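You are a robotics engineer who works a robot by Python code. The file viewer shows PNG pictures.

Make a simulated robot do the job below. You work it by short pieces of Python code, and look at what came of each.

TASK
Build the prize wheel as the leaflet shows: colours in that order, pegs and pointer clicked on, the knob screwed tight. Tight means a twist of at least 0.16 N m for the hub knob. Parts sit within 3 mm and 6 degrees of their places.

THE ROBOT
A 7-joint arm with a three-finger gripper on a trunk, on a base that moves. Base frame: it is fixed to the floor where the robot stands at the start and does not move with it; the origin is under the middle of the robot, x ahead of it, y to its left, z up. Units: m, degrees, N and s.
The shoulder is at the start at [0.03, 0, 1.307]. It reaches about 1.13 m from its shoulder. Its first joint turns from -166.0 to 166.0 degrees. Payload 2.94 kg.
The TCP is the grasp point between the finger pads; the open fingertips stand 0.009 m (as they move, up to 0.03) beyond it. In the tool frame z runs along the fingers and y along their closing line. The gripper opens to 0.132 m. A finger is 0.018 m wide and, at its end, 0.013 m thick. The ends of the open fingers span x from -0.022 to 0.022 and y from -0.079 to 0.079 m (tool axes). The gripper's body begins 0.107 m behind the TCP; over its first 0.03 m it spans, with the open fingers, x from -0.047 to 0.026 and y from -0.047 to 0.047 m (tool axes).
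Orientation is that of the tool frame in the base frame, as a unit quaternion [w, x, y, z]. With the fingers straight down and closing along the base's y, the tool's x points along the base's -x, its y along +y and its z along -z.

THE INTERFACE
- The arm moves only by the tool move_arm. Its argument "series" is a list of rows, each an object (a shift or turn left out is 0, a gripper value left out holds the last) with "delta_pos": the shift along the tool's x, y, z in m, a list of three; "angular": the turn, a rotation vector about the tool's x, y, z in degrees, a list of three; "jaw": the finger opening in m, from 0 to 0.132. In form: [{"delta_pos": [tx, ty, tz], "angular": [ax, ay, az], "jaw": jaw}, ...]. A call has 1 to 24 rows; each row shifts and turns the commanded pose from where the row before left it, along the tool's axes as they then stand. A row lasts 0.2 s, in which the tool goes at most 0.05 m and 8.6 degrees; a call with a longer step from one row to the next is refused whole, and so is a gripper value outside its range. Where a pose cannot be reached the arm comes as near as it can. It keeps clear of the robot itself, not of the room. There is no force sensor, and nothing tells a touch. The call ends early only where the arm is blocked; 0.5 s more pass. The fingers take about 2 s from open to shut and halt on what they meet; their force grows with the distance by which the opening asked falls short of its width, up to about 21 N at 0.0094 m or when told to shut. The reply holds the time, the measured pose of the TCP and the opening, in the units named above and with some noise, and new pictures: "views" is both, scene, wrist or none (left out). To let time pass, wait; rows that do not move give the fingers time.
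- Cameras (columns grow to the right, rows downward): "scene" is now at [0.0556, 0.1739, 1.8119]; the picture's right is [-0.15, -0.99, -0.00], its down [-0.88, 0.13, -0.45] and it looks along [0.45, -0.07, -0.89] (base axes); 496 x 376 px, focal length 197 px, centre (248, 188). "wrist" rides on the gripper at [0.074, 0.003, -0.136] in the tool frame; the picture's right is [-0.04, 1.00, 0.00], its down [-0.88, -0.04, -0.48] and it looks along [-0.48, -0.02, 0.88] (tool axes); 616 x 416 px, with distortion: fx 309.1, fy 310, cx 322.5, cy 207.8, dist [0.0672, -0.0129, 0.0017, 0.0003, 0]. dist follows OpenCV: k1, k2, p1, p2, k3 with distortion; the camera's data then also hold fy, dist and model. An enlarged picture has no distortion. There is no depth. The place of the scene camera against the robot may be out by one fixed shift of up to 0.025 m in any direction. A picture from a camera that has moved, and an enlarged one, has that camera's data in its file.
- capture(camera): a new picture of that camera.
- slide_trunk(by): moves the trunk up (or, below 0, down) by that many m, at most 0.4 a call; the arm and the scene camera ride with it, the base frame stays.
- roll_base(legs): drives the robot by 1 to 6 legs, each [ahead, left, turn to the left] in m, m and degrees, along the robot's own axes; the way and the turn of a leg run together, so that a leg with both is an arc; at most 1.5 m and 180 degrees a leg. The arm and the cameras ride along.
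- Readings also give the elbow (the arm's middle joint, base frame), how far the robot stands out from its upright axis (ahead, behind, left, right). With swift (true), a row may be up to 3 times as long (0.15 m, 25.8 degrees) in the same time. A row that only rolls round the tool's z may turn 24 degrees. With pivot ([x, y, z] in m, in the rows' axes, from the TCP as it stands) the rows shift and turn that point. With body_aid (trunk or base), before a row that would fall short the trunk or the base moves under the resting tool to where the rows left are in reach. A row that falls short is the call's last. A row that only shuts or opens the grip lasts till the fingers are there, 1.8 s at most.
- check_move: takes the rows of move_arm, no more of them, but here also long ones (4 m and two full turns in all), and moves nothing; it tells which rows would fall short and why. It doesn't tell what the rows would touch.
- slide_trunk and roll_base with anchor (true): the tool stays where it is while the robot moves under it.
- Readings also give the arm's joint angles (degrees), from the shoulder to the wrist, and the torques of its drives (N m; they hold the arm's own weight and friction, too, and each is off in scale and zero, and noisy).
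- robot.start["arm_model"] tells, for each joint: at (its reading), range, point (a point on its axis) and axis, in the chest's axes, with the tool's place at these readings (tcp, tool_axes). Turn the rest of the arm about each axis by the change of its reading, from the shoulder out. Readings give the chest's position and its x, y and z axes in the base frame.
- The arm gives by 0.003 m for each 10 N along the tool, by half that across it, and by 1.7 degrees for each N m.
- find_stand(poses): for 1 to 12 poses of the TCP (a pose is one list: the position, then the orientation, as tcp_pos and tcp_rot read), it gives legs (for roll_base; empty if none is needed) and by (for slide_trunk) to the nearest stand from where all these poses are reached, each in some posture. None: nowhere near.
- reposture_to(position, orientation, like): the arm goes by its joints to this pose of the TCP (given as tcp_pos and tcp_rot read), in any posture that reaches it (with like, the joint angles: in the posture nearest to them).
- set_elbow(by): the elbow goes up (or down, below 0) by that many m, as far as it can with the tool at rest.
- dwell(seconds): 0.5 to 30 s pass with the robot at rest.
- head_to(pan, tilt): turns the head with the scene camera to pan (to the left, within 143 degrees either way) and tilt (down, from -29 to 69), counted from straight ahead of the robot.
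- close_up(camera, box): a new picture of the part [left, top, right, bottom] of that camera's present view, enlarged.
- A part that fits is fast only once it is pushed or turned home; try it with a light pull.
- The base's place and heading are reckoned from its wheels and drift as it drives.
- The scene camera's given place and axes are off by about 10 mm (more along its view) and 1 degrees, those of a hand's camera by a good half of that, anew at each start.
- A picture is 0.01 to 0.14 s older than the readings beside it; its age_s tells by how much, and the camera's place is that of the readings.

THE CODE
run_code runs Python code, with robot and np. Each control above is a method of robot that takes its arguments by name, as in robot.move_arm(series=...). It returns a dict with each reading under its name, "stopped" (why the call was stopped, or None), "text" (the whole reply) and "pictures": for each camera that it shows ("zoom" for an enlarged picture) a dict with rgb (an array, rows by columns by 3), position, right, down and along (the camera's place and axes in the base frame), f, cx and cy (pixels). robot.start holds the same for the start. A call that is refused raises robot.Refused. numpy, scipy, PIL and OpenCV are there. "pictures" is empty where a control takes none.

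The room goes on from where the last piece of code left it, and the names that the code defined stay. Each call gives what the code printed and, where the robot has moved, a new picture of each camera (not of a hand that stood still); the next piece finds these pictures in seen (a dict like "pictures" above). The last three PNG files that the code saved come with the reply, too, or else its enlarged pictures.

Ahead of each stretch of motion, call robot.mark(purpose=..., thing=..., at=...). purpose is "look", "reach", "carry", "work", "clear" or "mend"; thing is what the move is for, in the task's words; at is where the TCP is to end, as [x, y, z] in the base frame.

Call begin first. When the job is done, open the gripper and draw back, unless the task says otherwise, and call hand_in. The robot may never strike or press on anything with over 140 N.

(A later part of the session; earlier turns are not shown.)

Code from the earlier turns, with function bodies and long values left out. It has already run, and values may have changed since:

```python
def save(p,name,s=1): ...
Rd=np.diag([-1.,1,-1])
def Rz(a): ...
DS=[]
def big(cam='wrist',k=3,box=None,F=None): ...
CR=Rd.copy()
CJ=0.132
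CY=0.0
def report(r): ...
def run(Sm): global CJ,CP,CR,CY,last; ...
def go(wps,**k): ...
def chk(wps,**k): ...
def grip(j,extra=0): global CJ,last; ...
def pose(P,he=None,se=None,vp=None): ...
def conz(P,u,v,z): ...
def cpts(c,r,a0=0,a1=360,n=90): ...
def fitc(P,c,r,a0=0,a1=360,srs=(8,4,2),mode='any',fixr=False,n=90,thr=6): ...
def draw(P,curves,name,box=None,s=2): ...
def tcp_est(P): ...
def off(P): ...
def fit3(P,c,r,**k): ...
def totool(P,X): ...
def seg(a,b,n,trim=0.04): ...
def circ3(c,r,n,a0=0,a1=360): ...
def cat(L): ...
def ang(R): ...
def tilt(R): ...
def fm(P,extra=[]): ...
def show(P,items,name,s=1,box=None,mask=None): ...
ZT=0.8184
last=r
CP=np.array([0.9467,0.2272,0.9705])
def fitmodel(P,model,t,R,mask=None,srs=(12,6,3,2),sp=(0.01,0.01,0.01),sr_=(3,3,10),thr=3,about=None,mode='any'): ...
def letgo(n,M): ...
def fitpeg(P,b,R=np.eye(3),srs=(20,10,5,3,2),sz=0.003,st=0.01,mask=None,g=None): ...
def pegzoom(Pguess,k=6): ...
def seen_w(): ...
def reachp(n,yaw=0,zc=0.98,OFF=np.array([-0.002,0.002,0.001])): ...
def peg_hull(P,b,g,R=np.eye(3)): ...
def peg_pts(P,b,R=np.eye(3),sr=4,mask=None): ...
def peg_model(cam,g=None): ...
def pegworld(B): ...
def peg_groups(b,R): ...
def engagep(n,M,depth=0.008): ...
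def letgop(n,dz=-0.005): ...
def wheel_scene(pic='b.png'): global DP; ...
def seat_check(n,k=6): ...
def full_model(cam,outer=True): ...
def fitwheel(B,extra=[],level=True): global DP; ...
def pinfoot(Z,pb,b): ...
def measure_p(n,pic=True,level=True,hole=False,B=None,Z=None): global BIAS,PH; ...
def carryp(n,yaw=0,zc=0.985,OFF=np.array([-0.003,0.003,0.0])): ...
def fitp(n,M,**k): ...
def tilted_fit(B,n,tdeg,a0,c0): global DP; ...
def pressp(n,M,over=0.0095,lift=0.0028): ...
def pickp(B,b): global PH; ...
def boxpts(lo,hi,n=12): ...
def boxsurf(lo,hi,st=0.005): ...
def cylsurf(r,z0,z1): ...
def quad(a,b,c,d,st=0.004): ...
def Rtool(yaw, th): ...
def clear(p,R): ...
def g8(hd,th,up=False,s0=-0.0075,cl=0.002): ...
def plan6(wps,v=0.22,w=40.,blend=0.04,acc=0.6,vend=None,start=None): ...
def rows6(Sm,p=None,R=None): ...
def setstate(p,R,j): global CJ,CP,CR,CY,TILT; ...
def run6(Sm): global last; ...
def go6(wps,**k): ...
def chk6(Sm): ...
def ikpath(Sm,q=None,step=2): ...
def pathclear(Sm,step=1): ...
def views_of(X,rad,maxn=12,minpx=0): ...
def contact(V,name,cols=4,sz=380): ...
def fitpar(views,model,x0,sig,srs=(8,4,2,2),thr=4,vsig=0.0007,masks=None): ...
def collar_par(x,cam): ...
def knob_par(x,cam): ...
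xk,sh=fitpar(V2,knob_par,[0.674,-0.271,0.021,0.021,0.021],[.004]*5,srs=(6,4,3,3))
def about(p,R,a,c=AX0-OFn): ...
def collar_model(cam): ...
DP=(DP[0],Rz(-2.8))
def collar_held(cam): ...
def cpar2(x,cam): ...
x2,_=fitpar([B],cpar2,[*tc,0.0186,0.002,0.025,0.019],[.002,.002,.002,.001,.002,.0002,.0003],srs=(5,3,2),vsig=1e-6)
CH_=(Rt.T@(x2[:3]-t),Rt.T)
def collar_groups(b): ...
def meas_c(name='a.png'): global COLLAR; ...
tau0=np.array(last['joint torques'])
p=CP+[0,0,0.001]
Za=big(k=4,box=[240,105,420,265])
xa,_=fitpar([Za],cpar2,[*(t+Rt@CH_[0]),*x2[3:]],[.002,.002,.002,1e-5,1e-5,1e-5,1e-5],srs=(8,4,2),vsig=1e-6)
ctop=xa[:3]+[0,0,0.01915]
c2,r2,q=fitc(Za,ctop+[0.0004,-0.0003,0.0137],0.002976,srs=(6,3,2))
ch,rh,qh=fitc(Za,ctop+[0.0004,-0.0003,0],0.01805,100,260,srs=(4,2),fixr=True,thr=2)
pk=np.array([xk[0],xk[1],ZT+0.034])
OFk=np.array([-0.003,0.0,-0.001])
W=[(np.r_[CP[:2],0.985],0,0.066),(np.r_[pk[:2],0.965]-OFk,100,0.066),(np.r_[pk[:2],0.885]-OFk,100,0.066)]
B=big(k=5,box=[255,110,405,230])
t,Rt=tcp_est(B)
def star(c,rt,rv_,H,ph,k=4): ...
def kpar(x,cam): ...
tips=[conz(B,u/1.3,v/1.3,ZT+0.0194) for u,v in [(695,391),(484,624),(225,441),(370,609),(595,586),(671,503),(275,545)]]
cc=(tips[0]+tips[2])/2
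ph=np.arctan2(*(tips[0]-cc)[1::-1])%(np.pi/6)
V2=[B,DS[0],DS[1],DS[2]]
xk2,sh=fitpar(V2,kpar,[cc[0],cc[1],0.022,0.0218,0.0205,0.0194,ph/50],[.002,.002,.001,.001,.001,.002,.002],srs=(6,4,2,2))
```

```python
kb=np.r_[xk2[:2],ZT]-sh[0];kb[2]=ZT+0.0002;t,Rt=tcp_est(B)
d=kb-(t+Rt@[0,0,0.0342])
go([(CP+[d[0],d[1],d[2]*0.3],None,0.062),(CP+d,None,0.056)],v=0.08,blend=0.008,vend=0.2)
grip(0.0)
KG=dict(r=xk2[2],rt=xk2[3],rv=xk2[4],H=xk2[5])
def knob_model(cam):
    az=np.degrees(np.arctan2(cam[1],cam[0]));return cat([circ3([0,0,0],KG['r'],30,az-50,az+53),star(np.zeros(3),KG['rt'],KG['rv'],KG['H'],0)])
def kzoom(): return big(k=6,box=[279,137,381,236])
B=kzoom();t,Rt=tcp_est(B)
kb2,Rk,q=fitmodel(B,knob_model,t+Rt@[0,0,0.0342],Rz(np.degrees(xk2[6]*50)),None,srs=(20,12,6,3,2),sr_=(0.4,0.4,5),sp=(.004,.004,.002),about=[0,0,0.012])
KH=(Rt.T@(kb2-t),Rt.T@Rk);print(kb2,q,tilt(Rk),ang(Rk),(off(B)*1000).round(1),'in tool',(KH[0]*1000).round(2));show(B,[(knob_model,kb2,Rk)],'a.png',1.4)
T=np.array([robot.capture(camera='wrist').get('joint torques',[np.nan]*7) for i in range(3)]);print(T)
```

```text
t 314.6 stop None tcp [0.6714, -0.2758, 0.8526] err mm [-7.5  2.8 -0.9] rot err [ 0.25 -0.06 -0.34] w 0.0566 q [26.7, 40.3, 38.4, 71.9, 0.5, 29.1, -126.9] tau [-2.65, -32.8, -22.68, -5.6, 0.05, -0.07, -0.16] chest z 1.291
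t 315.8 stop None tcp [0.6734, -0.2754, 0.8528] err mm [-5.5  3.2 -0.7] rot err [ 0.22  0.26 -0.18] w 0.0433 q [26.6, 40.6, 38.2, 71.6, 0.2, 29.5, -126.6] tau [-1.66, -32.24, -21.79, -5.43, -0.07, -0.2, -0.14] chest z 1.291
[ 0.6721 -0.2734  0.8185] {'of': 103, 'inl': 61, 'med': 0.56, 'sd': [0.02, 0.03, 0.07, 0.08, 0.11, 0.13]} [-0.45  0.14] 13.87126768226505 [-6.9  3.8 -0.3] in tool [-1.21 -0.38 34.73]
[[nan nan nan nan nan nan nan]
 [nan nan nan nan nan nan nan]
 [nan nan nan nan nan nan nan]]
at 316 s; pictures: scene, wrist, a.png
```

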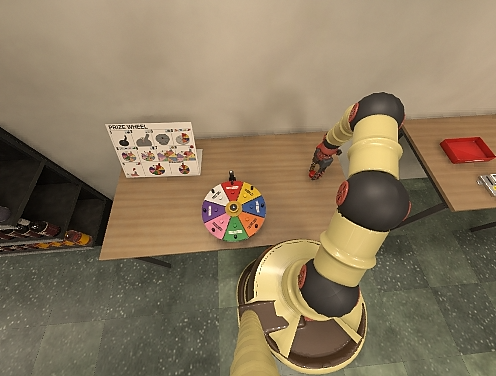

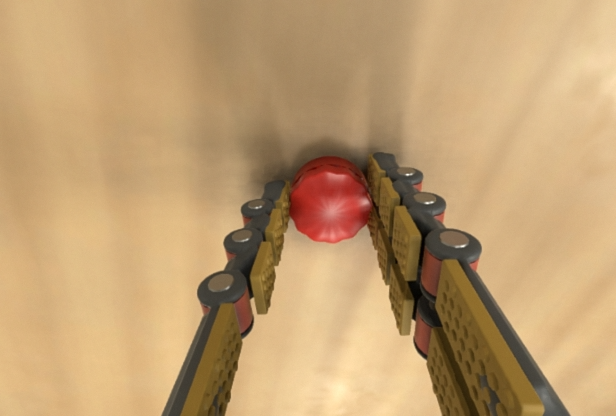

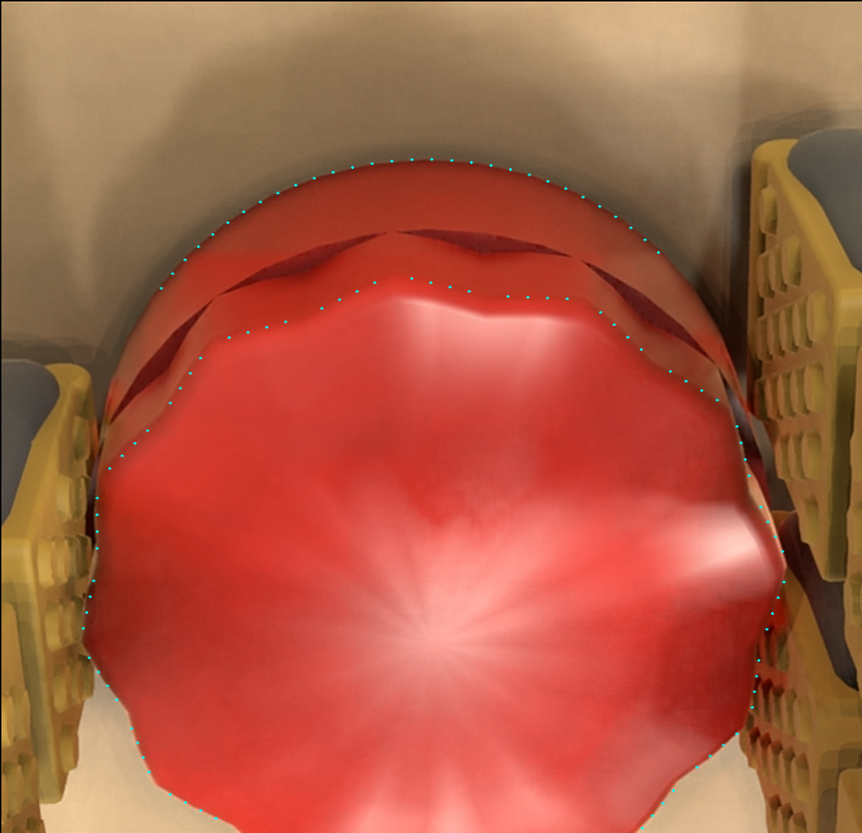

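```python
def kzoom(): return big(k=6,box=[279,148,381,250])
def knob_model(cam):
    az=np.degrees(np.arctan2(cam[1],cam[0]));X,T=star(np.zeros(3),KG['rt'],KG['rv'],KG['H'],0);k=(X[:,:2]@cam[:2]/np.linalg.norm(cam[:2]))<0.008
    return cat([circ3([0,0,0],KG['r'],30,az-50,az+53),(X[k],T[k])])
B=kzoom();t,Rt=tcp_est(B)
kb2,Rk,q=fitmodel(B,knob_model,t+Rt@KH[0],Rz(ang(Rk)),None,srs=(8,4,2),sr_=(0.15,0.15,5),sp=(.004,.004,.002),about=[0,0,0.012])
KH=(Rt.T@(kb2-t),Rt.T@Rk);print(kb2,q,tilt(Rk),ang(Rk),'in tool',(KH[0]*1000).round(2));show(B,[(knob_model,kb2,Rk)],'b.png',1.0)
YK=190;OFw=np.array([-0.004,0.003,-0.001]);p=np.array([0.5063,0.1992,0.9172+0.006])-Rz(YK)@Rd@KH[0]
robot.mark(purpose='carry',thing='red hub knob onto the axle',at=(p-[0,0,0.01]).tolist())
W=[(np.r_[CP[:2]+[-0.003,0.008],0.985],CY+8,None),(np.r_[p[:2],0.995]-OFw,YK,None),(p-OFw,YK,None)]
chk(W,blend=0.035,vend=0.25,w=42);go(W,blend=0.035,vend=0.25,w=42)
B=big(k=2);Z=big(k=5,box=[255,95,405,255]);save(Z,'a.png',1.2);print(last['text'])
```

```text
[ 0.672  -0.2734  0.8185] {'of': 90, 'inl': 70, 'med': 0.53, 'sd': [0.01, 0.03, 0.06, 0.13, 0.11, 0.14]} [ 0.11 -0.01] 13.913301899317263 in tool [-1.24 -0.3  34.68]
18 every row is in reach
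t 320.5 stop None tcp [0.5071, 0.2027, 0.9599] err mm [-4.5  6.6  1. ] rot err [-0.23 -0.02 -0.02] w 0.0433 q [-27.5, 9.5, 46.5, 103.2, 0.0, 20.5, -162.4] tau [-1.76, -22.77, -20.25, -4.22, 0.14, -0.06, -0.13] chest z 1.2913
time: 320.5
tcp_pos: [0.5071, 0.2027, 0.9599]
tcp_rot: [0.002, 0.996, 0.087, 0.0]
width: 0.0433
joint angles: [-27.5, 9.5, 46.5, 103.2, 0.0, 20.5, -162.4]
joint torques: [-1.76, -22.77, -20.25, -4.22, 0.14, -0.06, -0.13]
elbow: [0.3381, 0.111, 1.6022]
joints allow a turn about the tool's z of: [330.0, -10.0]
trunk travel left (down, up): [-0.354, 0.186]
robot x, y, heading: [0.0899, 0.0009, 0.1]
stands out: [0.511, 0.277, 0.278, 0.27]
chest position: [0.0952, 0.0038, 1.2913]
chest axes: [[1.0, -0.0003, -0.0036], [0.0003, 1.0, -0.0025], [0.0036, 0.0025, 1.0]]
head pan, tilt: [-8.5, 62.9]
at 321 s; pictures: scene, wrist, b.png, a.png
```

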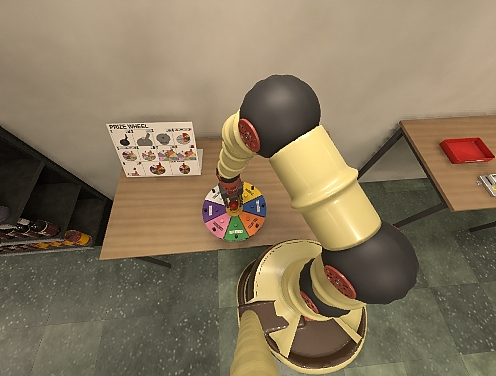

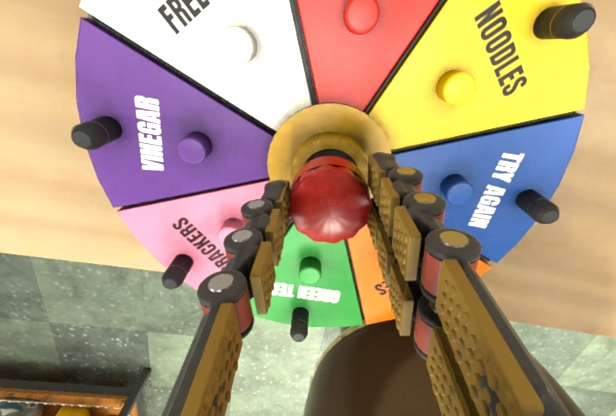

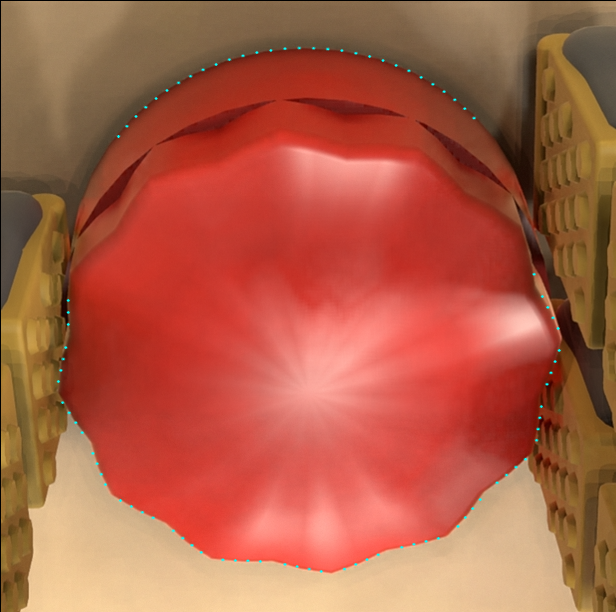

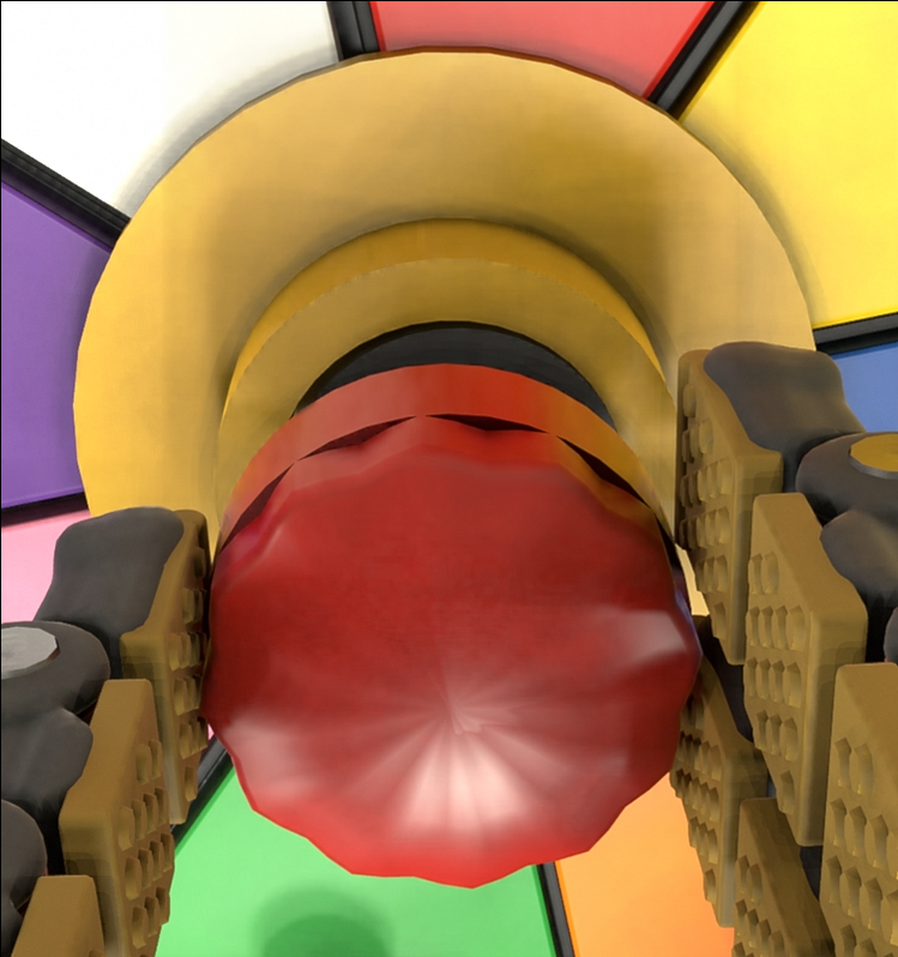

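```python
AXC=np.array([0.00038,-0.00075,0]) # axle relative to the collar's centre
def cpar3(x,cam):
    c=np.array(x[:3]);az=np.degrees(np.arctan2(cam[1]-c[1],cam[0]-c[0]));rb,hc,rn,H=x2[3:]
    return cat([circ3(c+[0,0,0.004],0.042,50,az-95,az+70),circ3(c+[0,0,0.004],rn,20,az-55,az+60),circ3(c+[0,0,H],rn,20,az-60,az+60),circ3(c+[0,0,H],rb,16,az-40,az+42)])
def knob_groups(b): return [np.vstack([circ3([0,0,0],0.0225,24)[0],circ3([0,0,0.022],0.0225,24)[0]])+b]
def meas_k(B=None,Z=None,pic='a.png'):
    B=B or big(k=2);Z=Z or big(k=5,box=[255,95,405,255]);t,Rt=tcp_est(Z);b=t+Rt@KH[0];Rk=Rt@KH[1]
    qd=fitwheel(B,knob_groups(b));td,Rdd=DP
    b2,R2,q=fitmodel(Z,knob_model,b,Rk,None,srs=(8,4,2),sr_=(0.15,0.15,5),sp=(.002,.002,.0004),about=[0,0,0.012])
    m=fm(Z,knob_groups(b));c,_=fitpar([Z],cpar3,td+[0,0.0005,0.008],[.003,.003,.0004],srs=(12,6,3,2),vsig=1e-6,masks=[m])
    tip=c+AXC+[0,0,0.01915+0.0137]
    print(B['id'],'disc',td,round(ang(Rdd),2),tilt(Rdd),qd['inl'],'off',(off(B)*1000).round(1),'knob moved',((b2-b)*1000).round(2),round(ang(R2)-ang(Rk),2),q['inl'],'| tip-knob (collar)',((tip-b2)*1000).round(2),'(wheel)',((td+[0,0,0.0407]-b2)*1000).round(2))
    if pic: draw(Z,[cpar3(c,pose(Z)[0])[0],knob_model((pose(Z)[0]-b2)@R2)[0]@R2.T+b2],pic,[0,0,Z['rgb'].shape[1],Z['rgb'].shape[0]],1.0)
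    return dict(B=B,Z=Z,b=b2,tip=tip,td=td)
M=meas_k(B,Z)
```

```text
fit [504.82 200.21 883.26] inl [(90, 92)] shifts [0. 0. 0.]
231 disc [0.5048 0.1997 0.8756] -2.85 [-0.02  0.14] 160 off [-5.1  5.3  0.6] knob moved [0.06 0.02 0.11] -0.17 73 | tip-knob (collar) [-0.05 -1.99 -8.84] (wheel) [-0.41 -1.71 -8.62]
at 321 s; pictures: a.png
```

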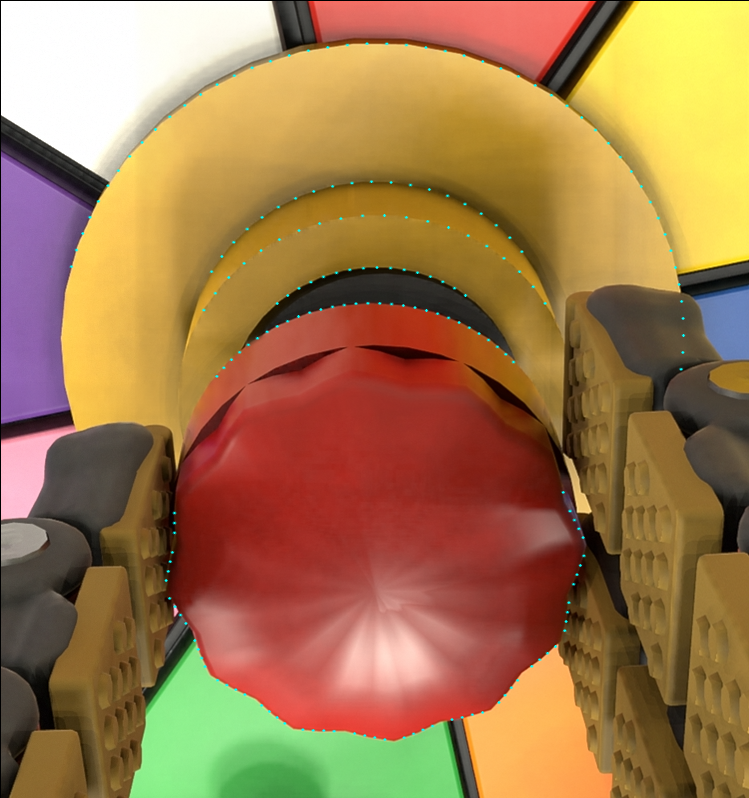

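```python
tau0=np.array(last['joint torques']);dxy=np.array([-0.0002,-0.0019,0])
go([(CP+dxy+[0,0,-0.004],None,None),(CP+dxy+[0,0,-0.0087-0.004],None,None)],v=0.025,blend=0.002,vend=0.08)
M=meas_k();print('dtau',(np.array(last['joint torques'])-tau0).round(2))
```

```text
t 321.6 stop None tcp [0.5071, 0.1991, 0.9467] err mm [-4.3  4.9  0.5] rot err [ 0.09  0.24 -0.36] w 0.0433 q [-27.0, 11.1, 47.3, 102.3, 0.6, 19.1, -163.4] tau [0.67, -23.77, -20.48, -4.33, -0.35, -0.3, -0.25] chest z 1.2913
fit [505.65 200.38 884.71] inl [(75, 77)] shifts [-0.  0.  0.]
233 disc [0.5056 0.1999 0.877 ] -2.76 [0.04 0.07] 162 off [-2.9  5.4 -0. ] knob moved [-0.06  0.04 -0.22] -0.61 72 | tip-knob (collar) [-1.02 -0.15  6.32] (wheel) [-1.42  0.12  6.47]
dtau [ 2.43 -1.   -0.23 -0.11 -0.49 -0.24 -0.12]
at 322 s; pictures: scene, wrist, a.png
```

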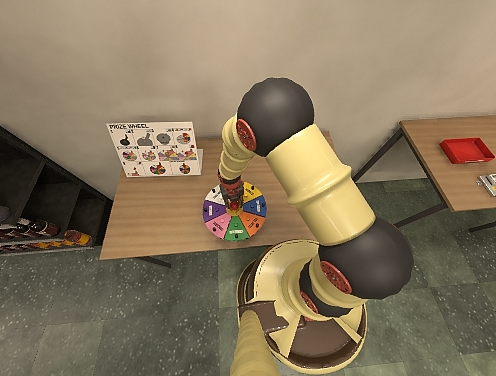

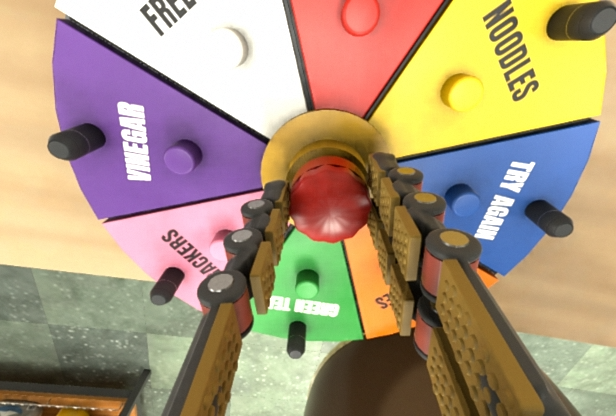

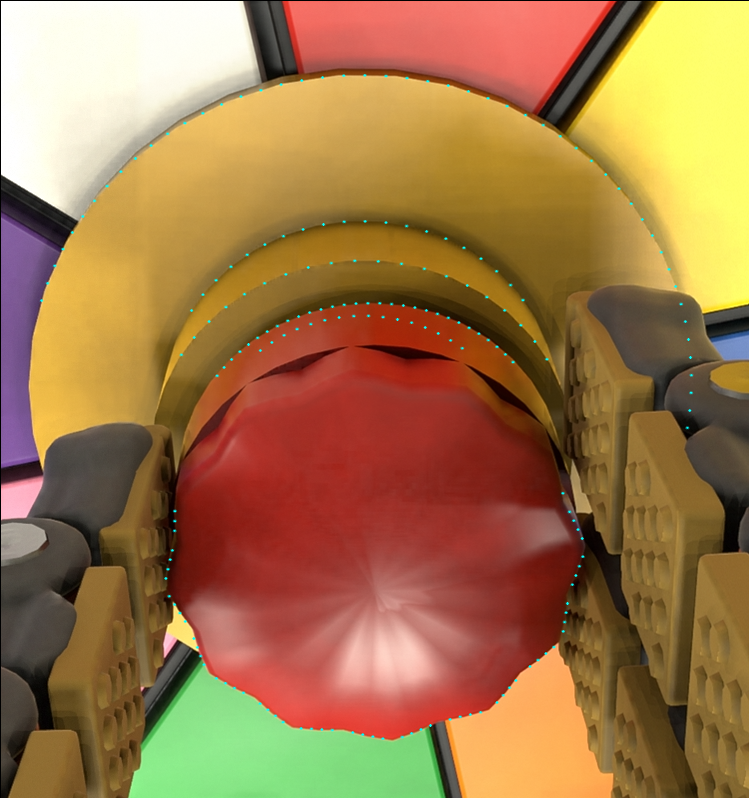

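```python
go([(CP+[-0.0007,0.0005,-0.004],None,None)],v=0.02,vend=0.08)
M=meas_k();print('dtau',(np.array(last['joint torques'])-tau0).round(2))
```

```text
t 322.2 stop None tcp [0.5071, 0.1991, 0.9467] err mm [-3.6  4.4  4.5] rot err [ 0.1   0.12 -0.24] w 0.0433 q [-27.0, 11.2, 47.3, 102.2, 0.5, 19.1, -163.4] tau [-0.5, -18.67, -17.03, -2.98, -0.21, -0.03, -0.13] chest z 1.291
fit [505.62 200.39 884.67] inl [(76, 77)] shifts [ 0. -0.  0.]
235 disc [0.5056 0.1999 0.877 ] -2.77 [0.05 0.05] 165 off [-2.2  4.9  3.9] knob moved [-0.07  0.04 -0.23] -0.62 72 | tip-knob (collar) [-1.03 -0.15  6.32] (wheel) [-1.4   0.08  6.49]
dtau [ 1.26  4.1   3.22  1.24 -0.35  0.03  0.  ]
at 322 s; pictures: scene, wrist, a.png
```

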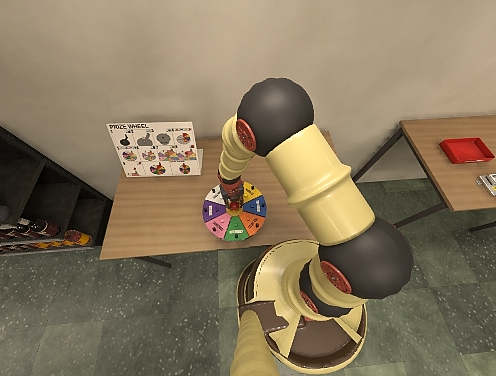

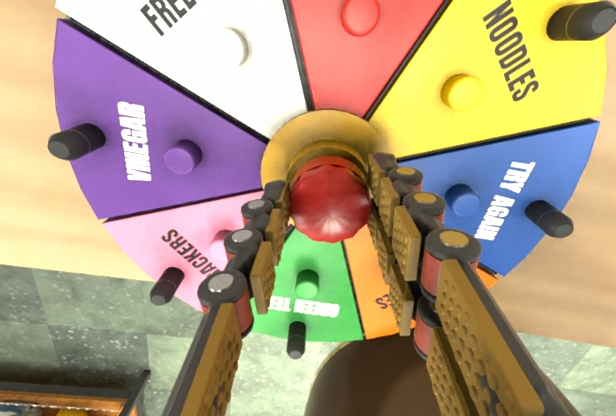

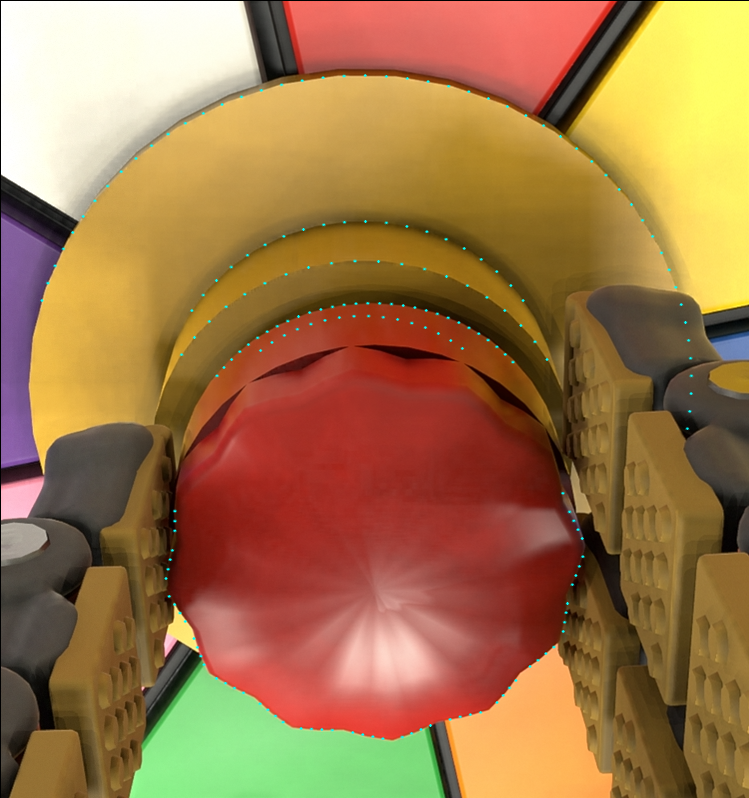

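```python
LOG=[]
def rollrows(deg,mx=23.5):
    n=max(1,int(np.ceil(abs(deg)/mx+(1.0 if abs(deg)>40 else 0))));w=np.ones(n)
    if abs(deg)>40: w[0]=w[-1]=0.5
    return deg*w/w.sum()
def twist(deg,piv=None,jaw=None,mx=23.5):
    global last
    piv=np.r_[KH[0][:2],0] if piv is None else np.array(piv,float);A=rollrows(deg,mx)
    rows=[{'angular':[0,0,float(a)]} for a in A]
    if jaw is not None:
        for r_,j in zip(rows,np.broadcast_to(jaw,len(rows))): r_['jaw']=float(j)
    kw=dict(pivot=piv.tolist()) if np.linalg.norm(piv)>0 else {}
    r=robot.move_arm(series=rows,**kw);last=r
    Rn=CR@Rz(deg);setstate(CP+CR@piv-Rn@piv,Rn,CJ if jaw is None else rows[-1]['jaw']);report(r)
    if r['stopped']: print(r['text']);raise RuntimeError('stopped')
    return r
robot.mark(purpose='work',thing='red hub knob (screw it on)',at=(CP-[0,0,0.003]).tolist())
twist(115)
M=meas_k();print('dtau',(np.array(last['joint torques'])-tau0).round(2),CY)
```

```text
t 323.9 stop None tcp [0.5044, 0.1978, 0.9446] err mm [-4.4  4.1  2.4] rot err [-0.16  0.02 -0.27] w 0.0433 q [-27.3, 11.2, 47.1, 102.8, -0.6, 18.7, -46.8] tau [-3.32, -19.34, -17.27, -3.05, 0.31, -0.1, -0.06] chest z 1.2911
fit [506.05 201.   883.85] inl [(67, 70)] shifts [ 0. -0.  0.]
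237 disc [0.5061 0.2005 0.8761] -2.86 [-0.02 -0.17] 158 off [-3.2  4.5  2.7] knob moved [ 0.02  0.08 -0.28] -0.49 71 | tip-knob (collar) [0.17 0.99 6.73] (wheel) [-0.15  1.2   6.84]
dtau [-1.56  3.43  2.98  1.17  0.17 -0.04  0.07] 75.00000000000001
at 324 s; pictures: scene, wrist, a.png
```

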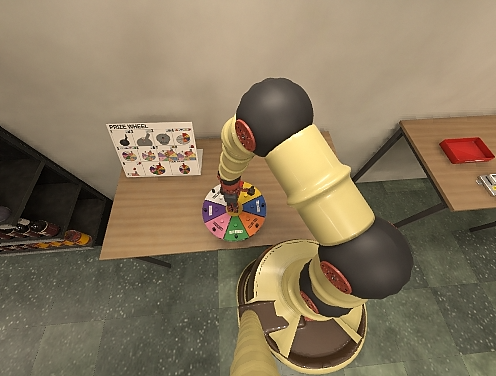

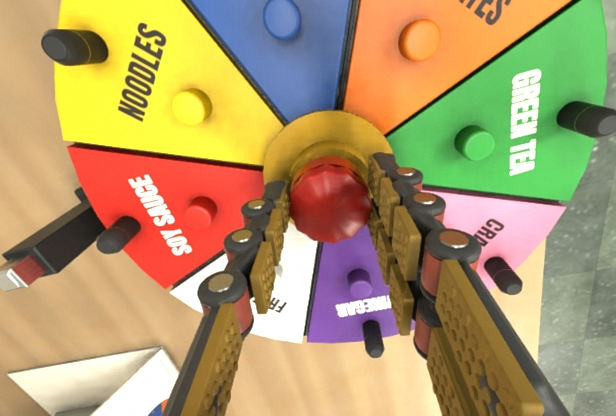

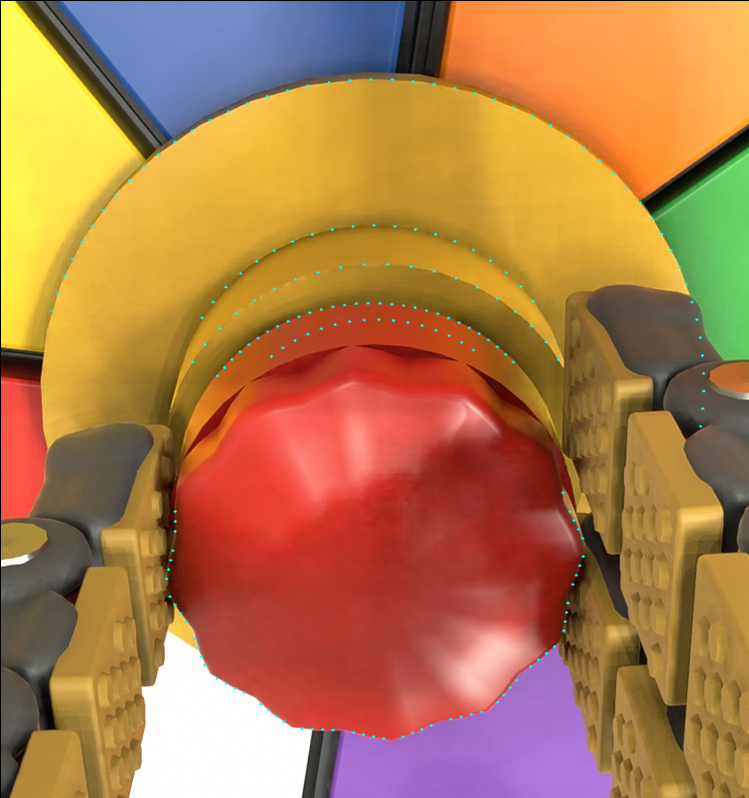

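```python
PV=np.array([-0.0017,-0.0004,0])
twist(213,PV)
M=meas_k();print('dtau',(np.array(last['joint torques'])-tau0).round(2),CY)
S=big('scene',6,box=[195,177,277,239],F=197*12);save(S,'b.png')
```

```text
t 326.6 stop None tcp [0.5076, 0.1987, 0.9449] err mm [-3.5  2.6  2.7] rot err [ 0.09  0.4  -0.31] w 0.0433 q [-27.0, 11.8, 46.9, 102.3, 1.0, 19.0, 164.5] tau [-0.33, -20.52, -18.76, -3.9, -0.43, -0.38, -0.31] chest z 1.2911
fit [503.9  199.17 884.2 ] inl [(71, 73)] shifts [-0.  0.  0.]
239 disc [0.5038 0.1991 0.8767] -2.76 [-0.11  0.33] 164 off [-4.7  3.6  2.1] knob moved [-0.07 -0.01  0.15] -0.86 76 | tip-knob (collar) [-0.8  -0.71  7.33] (wheel) [-1.31 -0.06  7.68]
dtau [ 1.43  2.25  1.49  0.32 -0.57 -0.32 -0.18] -138.0
at 327 s; pictures: scene, wrist, a.png, b.png
```

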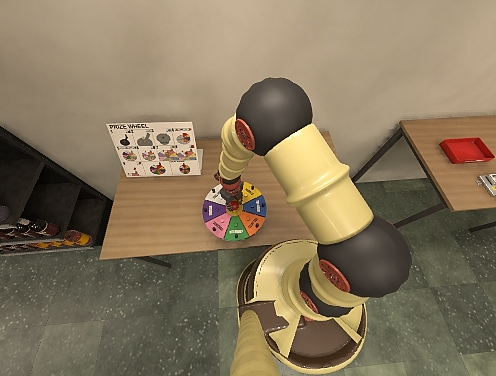

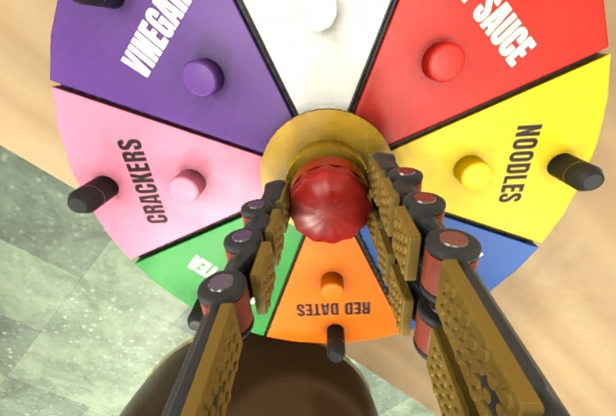

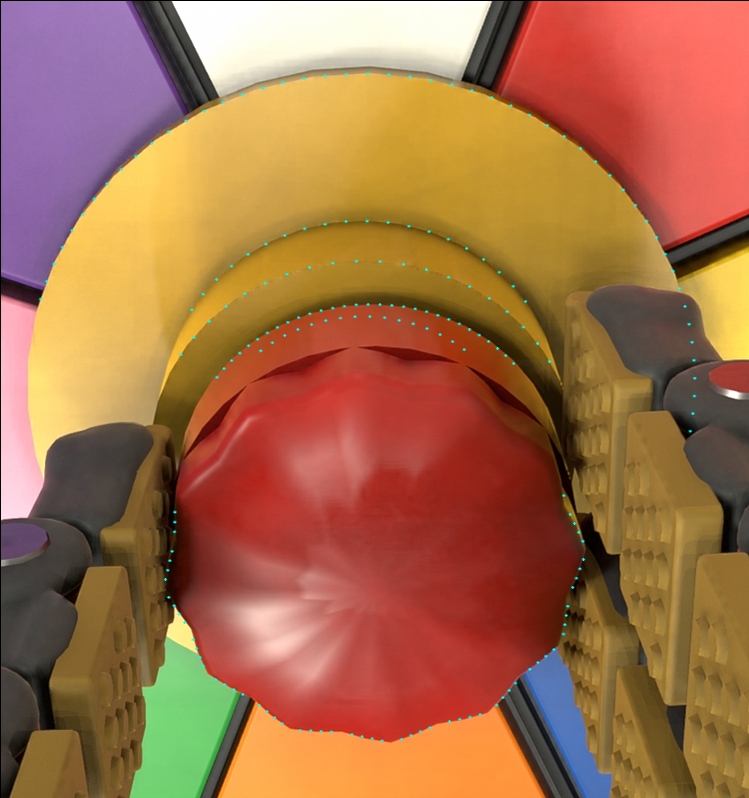

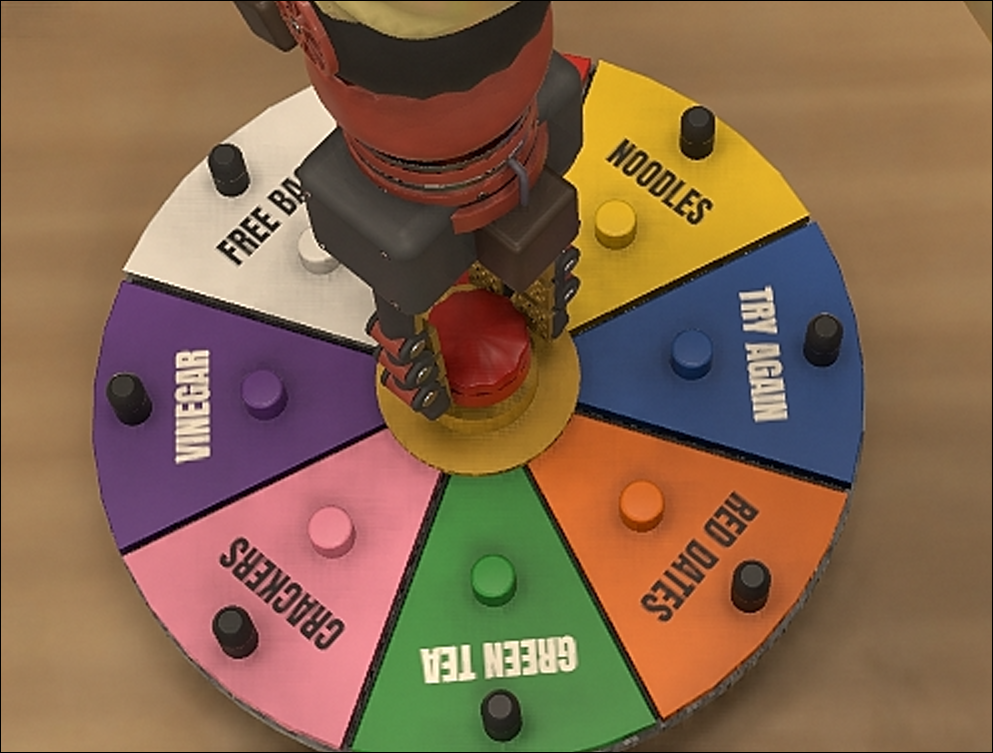

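```python
def rewind(deg,shift_tool=(0,0,0),jopen=0.052,jgrip=0.0395):
    global last
    A=rollrows(-deg);sh_=np.array(shift_tool,float)
    rows=[{'jaw':jopen},{'delta_pos':sh_.tolist(),'angular':[0,0,-8.0]}];A=rollrows(-(deg-8))
    rows+=[{'angular':[0,0,float(a)]} for a in A]+[{'jaw':jgrip}]
    r=robot.move_arm(series=rows);last=r;setstate(CP+CR@sh_,CR@Rz(-deg),jgrip);report(r)
    if r['stopped']: print(r['text']);raise RuntimeError('stopped')
def knob_state(pic='a.png'):
    """free fit of the knob (any flute phase) against the wheel"""
    global KH
    B=big(k=2);Z=big(k=5,box=[255,95,405,255]);t,Rt=tcp_est(Z);best=None
    for ph in range(0,30,6):
        a=fitmodel(Z,knob_model,t+Rt@KH[0],Rz(ang(Rt@KH[1])+ph),None,srs=(16,8,4,2),sr_=(0.15,0.15,8),sp=(.002,.002,.001),about=[0,0,0.012])
        if best is None or a[2]['inl']>best[2]['inl']: best=a
    slip=(ang(best[1])-ang(Rt@KH[1])+15)%30-15;KH=(Rt.T@(best[0]-t),Rt.T@best[1]);print('in tool',(KH[0]*1000).round(2),'slip',round(slip,1),'world phase',round(ang(best[1])%30,1),best[2]['inl'])
    return meas_k(B,Z,pic)
robot.mark(purpose='work',thing='red hub knob (grip anew and screw on)',at=(CP+[0,0,0.001]).tolist())
rewind(328,PV+[0,0,-0.0021]);KH=(np.array([0.0003,0,0.0345]),KH[1]);M=knob_state(None)
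twist(328,[0,0,0]);M=knob_state()
```

```text
t 331.9 stop None tcp [0.5047, 0.1993, 0.944] err mm [-4.9  4.1 -0.3] rot err [-0.37  0.31  0.1 ] w 0.0433 q [-27.4, 11.3, 46.3, 103.2, -0.3, 19.2, -162.3] tau [-1.99, -23.55, -19.8, -3.48, 0.19, 0.02, -0.23] chest z 1.2872
in tool [ 1.3  -0.2  34.48] slip 0.6 world phase 14.7 73
fit [504.76 200.2  884.11] inl [(72, 76)] shifts [0. 0. 0.]
242 disc [0.5048 0.1998 0.8765] -2.87 [0.11 0.01] 160 off [-4.5  4.  -0.2] knob moved [-0. -0.  0.] -0.0 73 | tip-knob (collar) [-1.03 -0.1   7.41] (wheel) [-1.4   0.2   7.63]
t 335.4 stop None tcp [0.5054, 0.1998, 0.9434] err mm [-4.2  4.6 -0.9] rot err [-0.06  0.47 -0.16] w 0.0426 q [-27.3, 11.8, 45.9, 103.4, 0.3, 19.1, 165.3] tau [-4.09, -24.05, -21.7, -4.5, 0.48, -0.15, -0.13] chest z 1.287
in tool [ 0.53 -0.01 34.74] slip 2.1 world phase 18.6 79
fit [504.7  199.08 884.88] inl [(68, 71)] shifts [-0.  0.  0.]
244 disc [0.5046 0.199  0.8773] -2.71 [-0.24  0.28] 163 off [-3.9  3.4 -0.4] knob moved [-0. -0. -0.] -0.0 79 | tip-knob (collar) [-0.76 -0.64  8.54] (wheel) [-1.28  0.04  8.79]
at 335 s; pictures: scene, wrist, a.png
```

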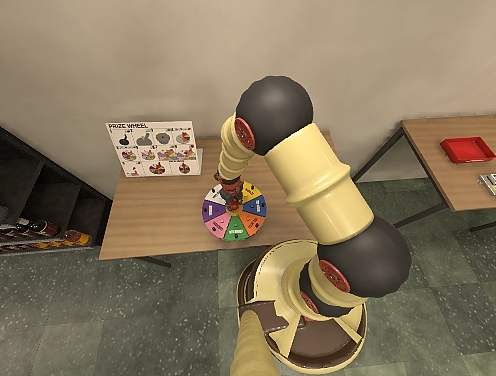

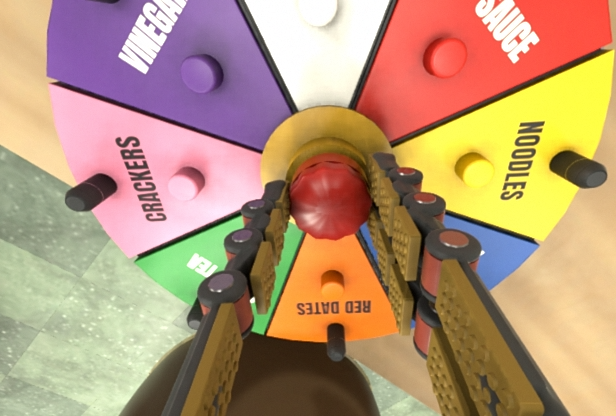

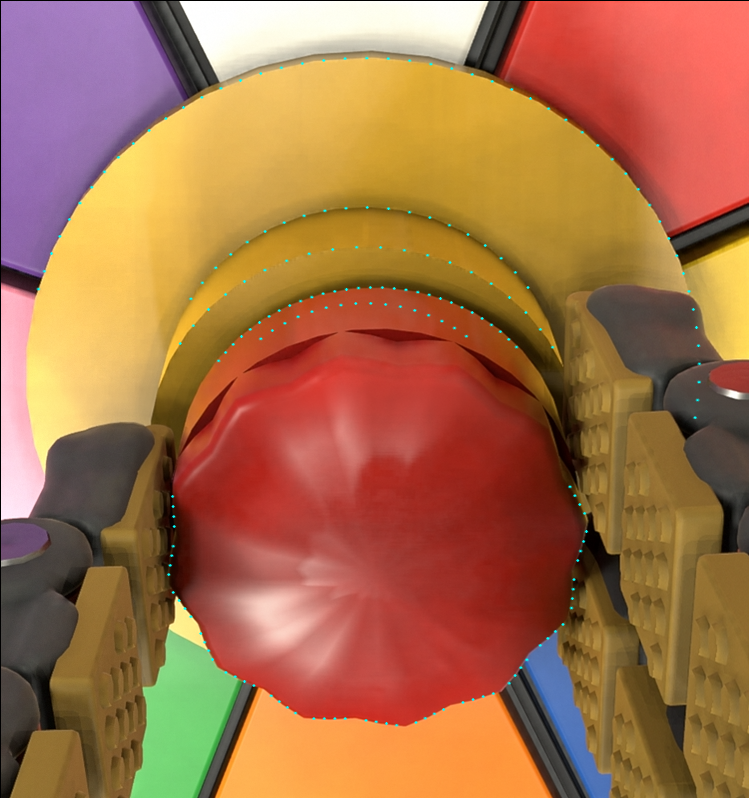

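```python
dep=[(M['tip']-M['b'])[2]]
for k in range(3):
    robot.mark(purpose='work',thing='red hub knob (grip anew and screw on)',at=(CP-[0,0,0.0011]).tolist())
    rewind(328,[0,0,0.00114]);twist(328,[0,0,0]);KH=(KH[0],KH[1]);M=knob_state()
    dep.append((M['tip']-M['b'])[2]);print('depth',np.round(np.array(dep)*1000,2),'tau7',last['joint torques'][6])
    if dep[-1]-dep[-2]<0.00095 or last['joint torques'][6]>0.0: break
```

```text
t 340.7 stop None tcp [0.5056, 0.1999, 0.9429] err mm [-4.   4.7 -0.2] rot err [-0.16  0.56 -0.02] w 0.0426 q [-27.4, 12.0, 45.7, 103.3, 0.1, 19.2, -162.8] tau [-3.24, -22.57, -20.04, -4.05, 0.29, -0.04, -0.18] chest z 1.2871
t 344.3 stop None tcp [0.5056, 0.1987, 0.9424] err mm [-4.   3.5 -0.7] rot err [ 0.02  0.26 -0.16] w 0.0426 q [-27.3, 11.7, 46.0, 103.5, 0.5, 18.6, 165.0] tau [-2.88, -24.32, -20.89, -3.64, 0.18, 0.14, -0.18] chest z 1.2861
in tool [ 0.31  0.03 34.58] slip 1.7 world phase 20.5 74
fit [504.31 199.71 884.25] inl [(71, 74)] shifts [-0.  0.  0.]
246 disc [0.5041 0.1997 0.8767] -2.62 [-0.14  0.24] 163 off [-4.2  4.1 -1.1] knob moved [-0. -0.  0.] -0.01 74 | tip-knob (collar) [-0.8  -0.63  9.62] (wheel) [-1.36  0.11  9.94]
depth [8.54 9.62] tau7 -0.18
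t 349.2 stop None tcp [0.5053, 0.1987, 0.9425] err mm [-4.3  3.5  0.5] rot err [-0.14  0.33  0.1 ] w 0.0431 q [-27.3, 11.8, 46.1, 103.2, 0.3, 18.9, -163.1] tau [-2.02, -22.21, -19.83, -3.99, 0.23, -0.12, -0.26] chest z 1.2868
t 353.1 stop None tcp [0.5042, 0.1978, 0.9413] err mm [-5.4  2.6 -0.7] rot err [ 0.    0.   -0.16] w 0.0431 q [-27.3, 11.9, 45.8, 103.8, 0.2, 18.2, 165.2] tau [-2.64, -25.74, -22.06, -3.99, 0.1, 0.34, -0.19] chest z 1.2875
in tool [ 0.69  0.11 35.05] slip 2.1 world phase 22.5 74
fit [503.6  199.36 884.11] inl [(70, 73)] shifts [-0.  0.  0.]
248 disc [0.5034 0.1993 0.8764] -2.69 [-0.18  0.2 ] 163 off [-5.5  3.5 -0.9] knob moved [-0.   -0.01  0.  ] 0.01 74 | tip-knob (collar) [-0.74 -0.59 10.89] (wheel) [-1.31  0.13 11.05]
depth [ 8.54  9.62 10.89] tau7 -0.19
t 358.3 stop None tcp [0.5056, 0.1987, 0.9413] err mm [-4.   3.5  0.4] rot err [-0.27  0.44 -0.24] w 0.0431 q [-27.5, 12.2, 45.5, 103.7, -0.3, 18.9, -162.0] tau [-3.42, -22.16, -19.7, -3.98, 0.29, -0.03, -0.14] chest z 1.2874
t 361.9 stop None tcp [0.5067, 0.1995, 0.9424] err mm [-2.9  4.3  1.5] rot err [ 0.07  0.15 -0.06] w 0.0431 q [-27.3, 12.6, 44.7, 104.2, 0.1, 18.5, 165.2] tau [-2.13, -21.35, -18.23, -3.3, 0.33, -0.02, -0.09] chest z 1.2874
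in tool [ 0.4   0.05 36.72] slip -9.1 world phase 13.6 77
fit [506.05 198.94 883.22] inl [(67, 70)] shifts [-0.  0.  0.]
250 disc [0.5059 0.1989 0.8755] -2.72 [-0.31  0.2 ] 161 off [-2.8  3.3  0.6] knob moved [-0.   -0.01 -0.01] 0.01 77 | tip-knob (collar) [-0.7  -0.54 11.36] (wheel) [-1.19  0.18 11.54]
depth [ 8.54  9.62 10.89 11.36] tau7 -0.09
at 362 s; pictures: scene, wrist, a.png
```

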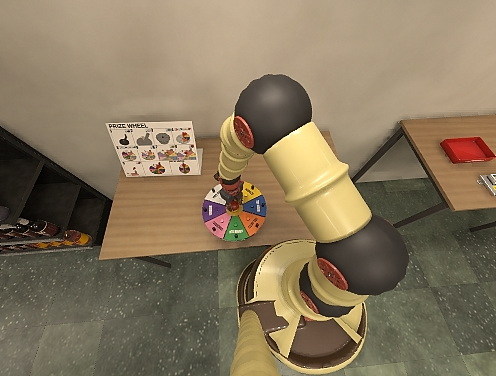

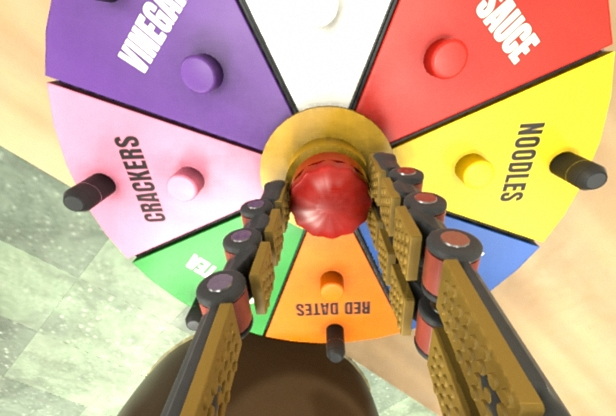

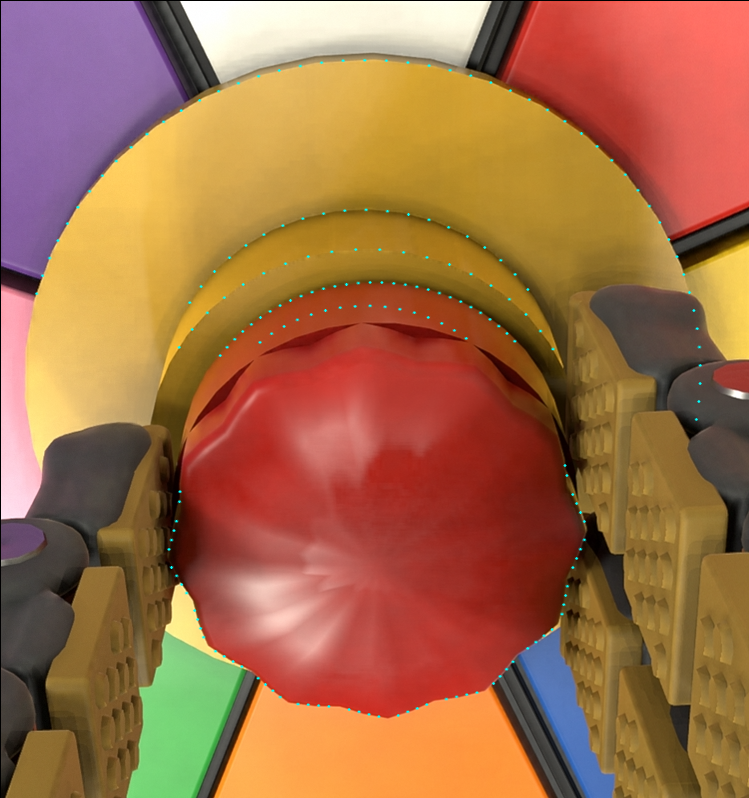

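```python
def taus(n=5):
    global last
    T=[]
    for i in range(n):
        last=robot.dwell(seconds=0.5);T.append(last['joint torques']+[last['joint angles'][6]])
    T=np.array(T);print('tau7',T[:,6],'mean',T[:,6].mean().round(3),'j7',T[:,7],'all',T.mean(0).round(2));return T
T1=taus(4)
S=big('scene',6,box=[195,177,277,239],F=197*12);save(S,'a.png')
```

```text
tau7 [-0.08 -0.16 -0.13 -0.17] mean -0.135 j7 [165.3 165.3 165.3 165.3] all [ -2.36 -21.66 -18.1   -2.86   0.19   0.14  -0.14 165.3 ]
at 364 s; pictures: scene, wrist, a.png
```

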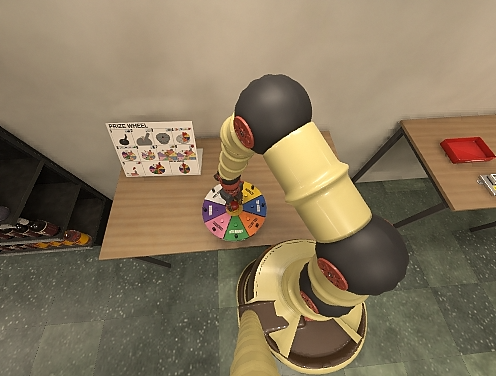

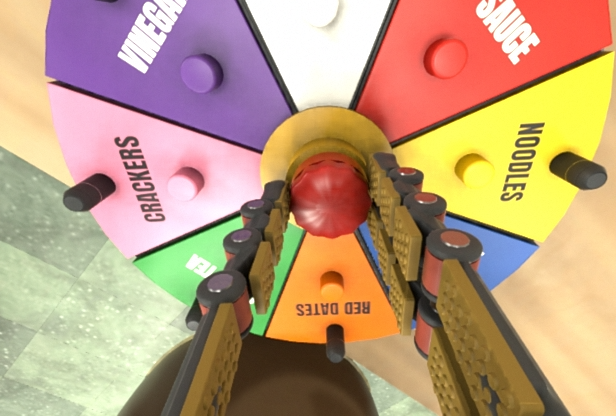

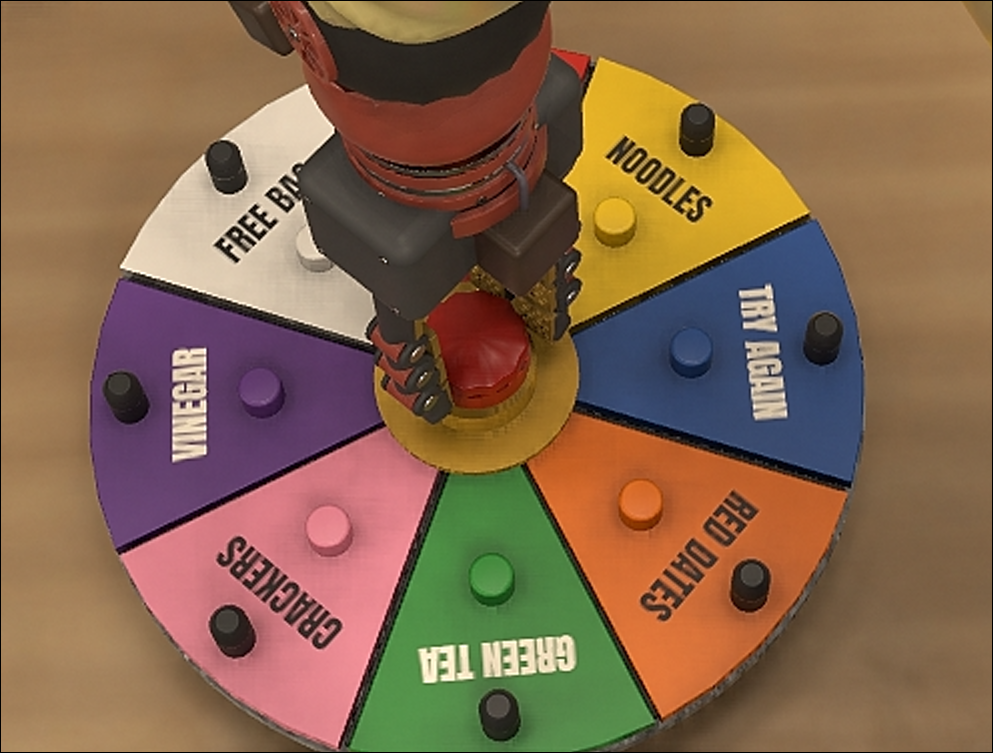

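```python
robot.mark(purpose='work',thing='red hub knob (tighten)',at=CP.tolist())
rewind(60,[0,0,0],jgrip=0.0)
KH=(np.array([0.0005,0,0.0350]),KH[1]);M=knob_state(None)
twist(6,[0,0,0]);M=knob_state()
```

```text
t 367.6 stop None tcp [0.5056, 0.1991, 0.9409] err mm [-4.   3.9  0. ] rot err [0.13 0.34 0.09] w 0.0431 q [-27.3, 12.5, 44.9, 104.2, 0.9, 18.4, 104.4] tau [-2.24, -21.44, -17.48, -1.48, 0.16, 0.58, -0.12] chest z 1.2873
in tool [-0.77 -0.17 36.15] slip -0.0 world phase 13.6 74
fit [505.84 199.01 884.95] inl [(63, 65)] shifts [ 0. -0.  0.]
253 disc [0.5062 0.1984 0.8773] -2.97 [-0.03  0.32] 194 off [-3.3  4.7  1.9] knob moved [ 0.   -0.01 -0.  ] -0.01 75 | tip-knob (collar) [ 0.15 -0.87 11.14] (wheel) [ 0.11 -0.7  11.31]
t 368.1 stop None tcp [0.5053, 0.2001, 0.9422] err mm [-4.3  4.9  1.3] rot err [0.23 0.26 1.13] w 0.0431 q [-27.2, 12.5, 44.9, 104.2, 1.2, 18.2, 109.0] tau [-0.37, -21.46, -18.38, -2.46, 0.44, 0.44, 0.28] chest z 1.2873
in tool [-1.52 -0.29 36.03] slip 4.6 world phase 13.3 76
fit [505.85 199.69 884.19] inl [(70, 72)] shifts [ 0. -0.  0.]
255 disc [0.5063 0.1991 0.8762] -3.12 [0.04 0.17] 170 off [-3.2  5.9  0.8] knob moved [-0.01 -0.    0.  ] -0.01 76 | tip-knob (collar) [ 0.07 -0.81 11.43] (wheel) [ 0.13 -0.65 11.3 ]
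at 368 s; pictures: scene, wrist, a.png
```

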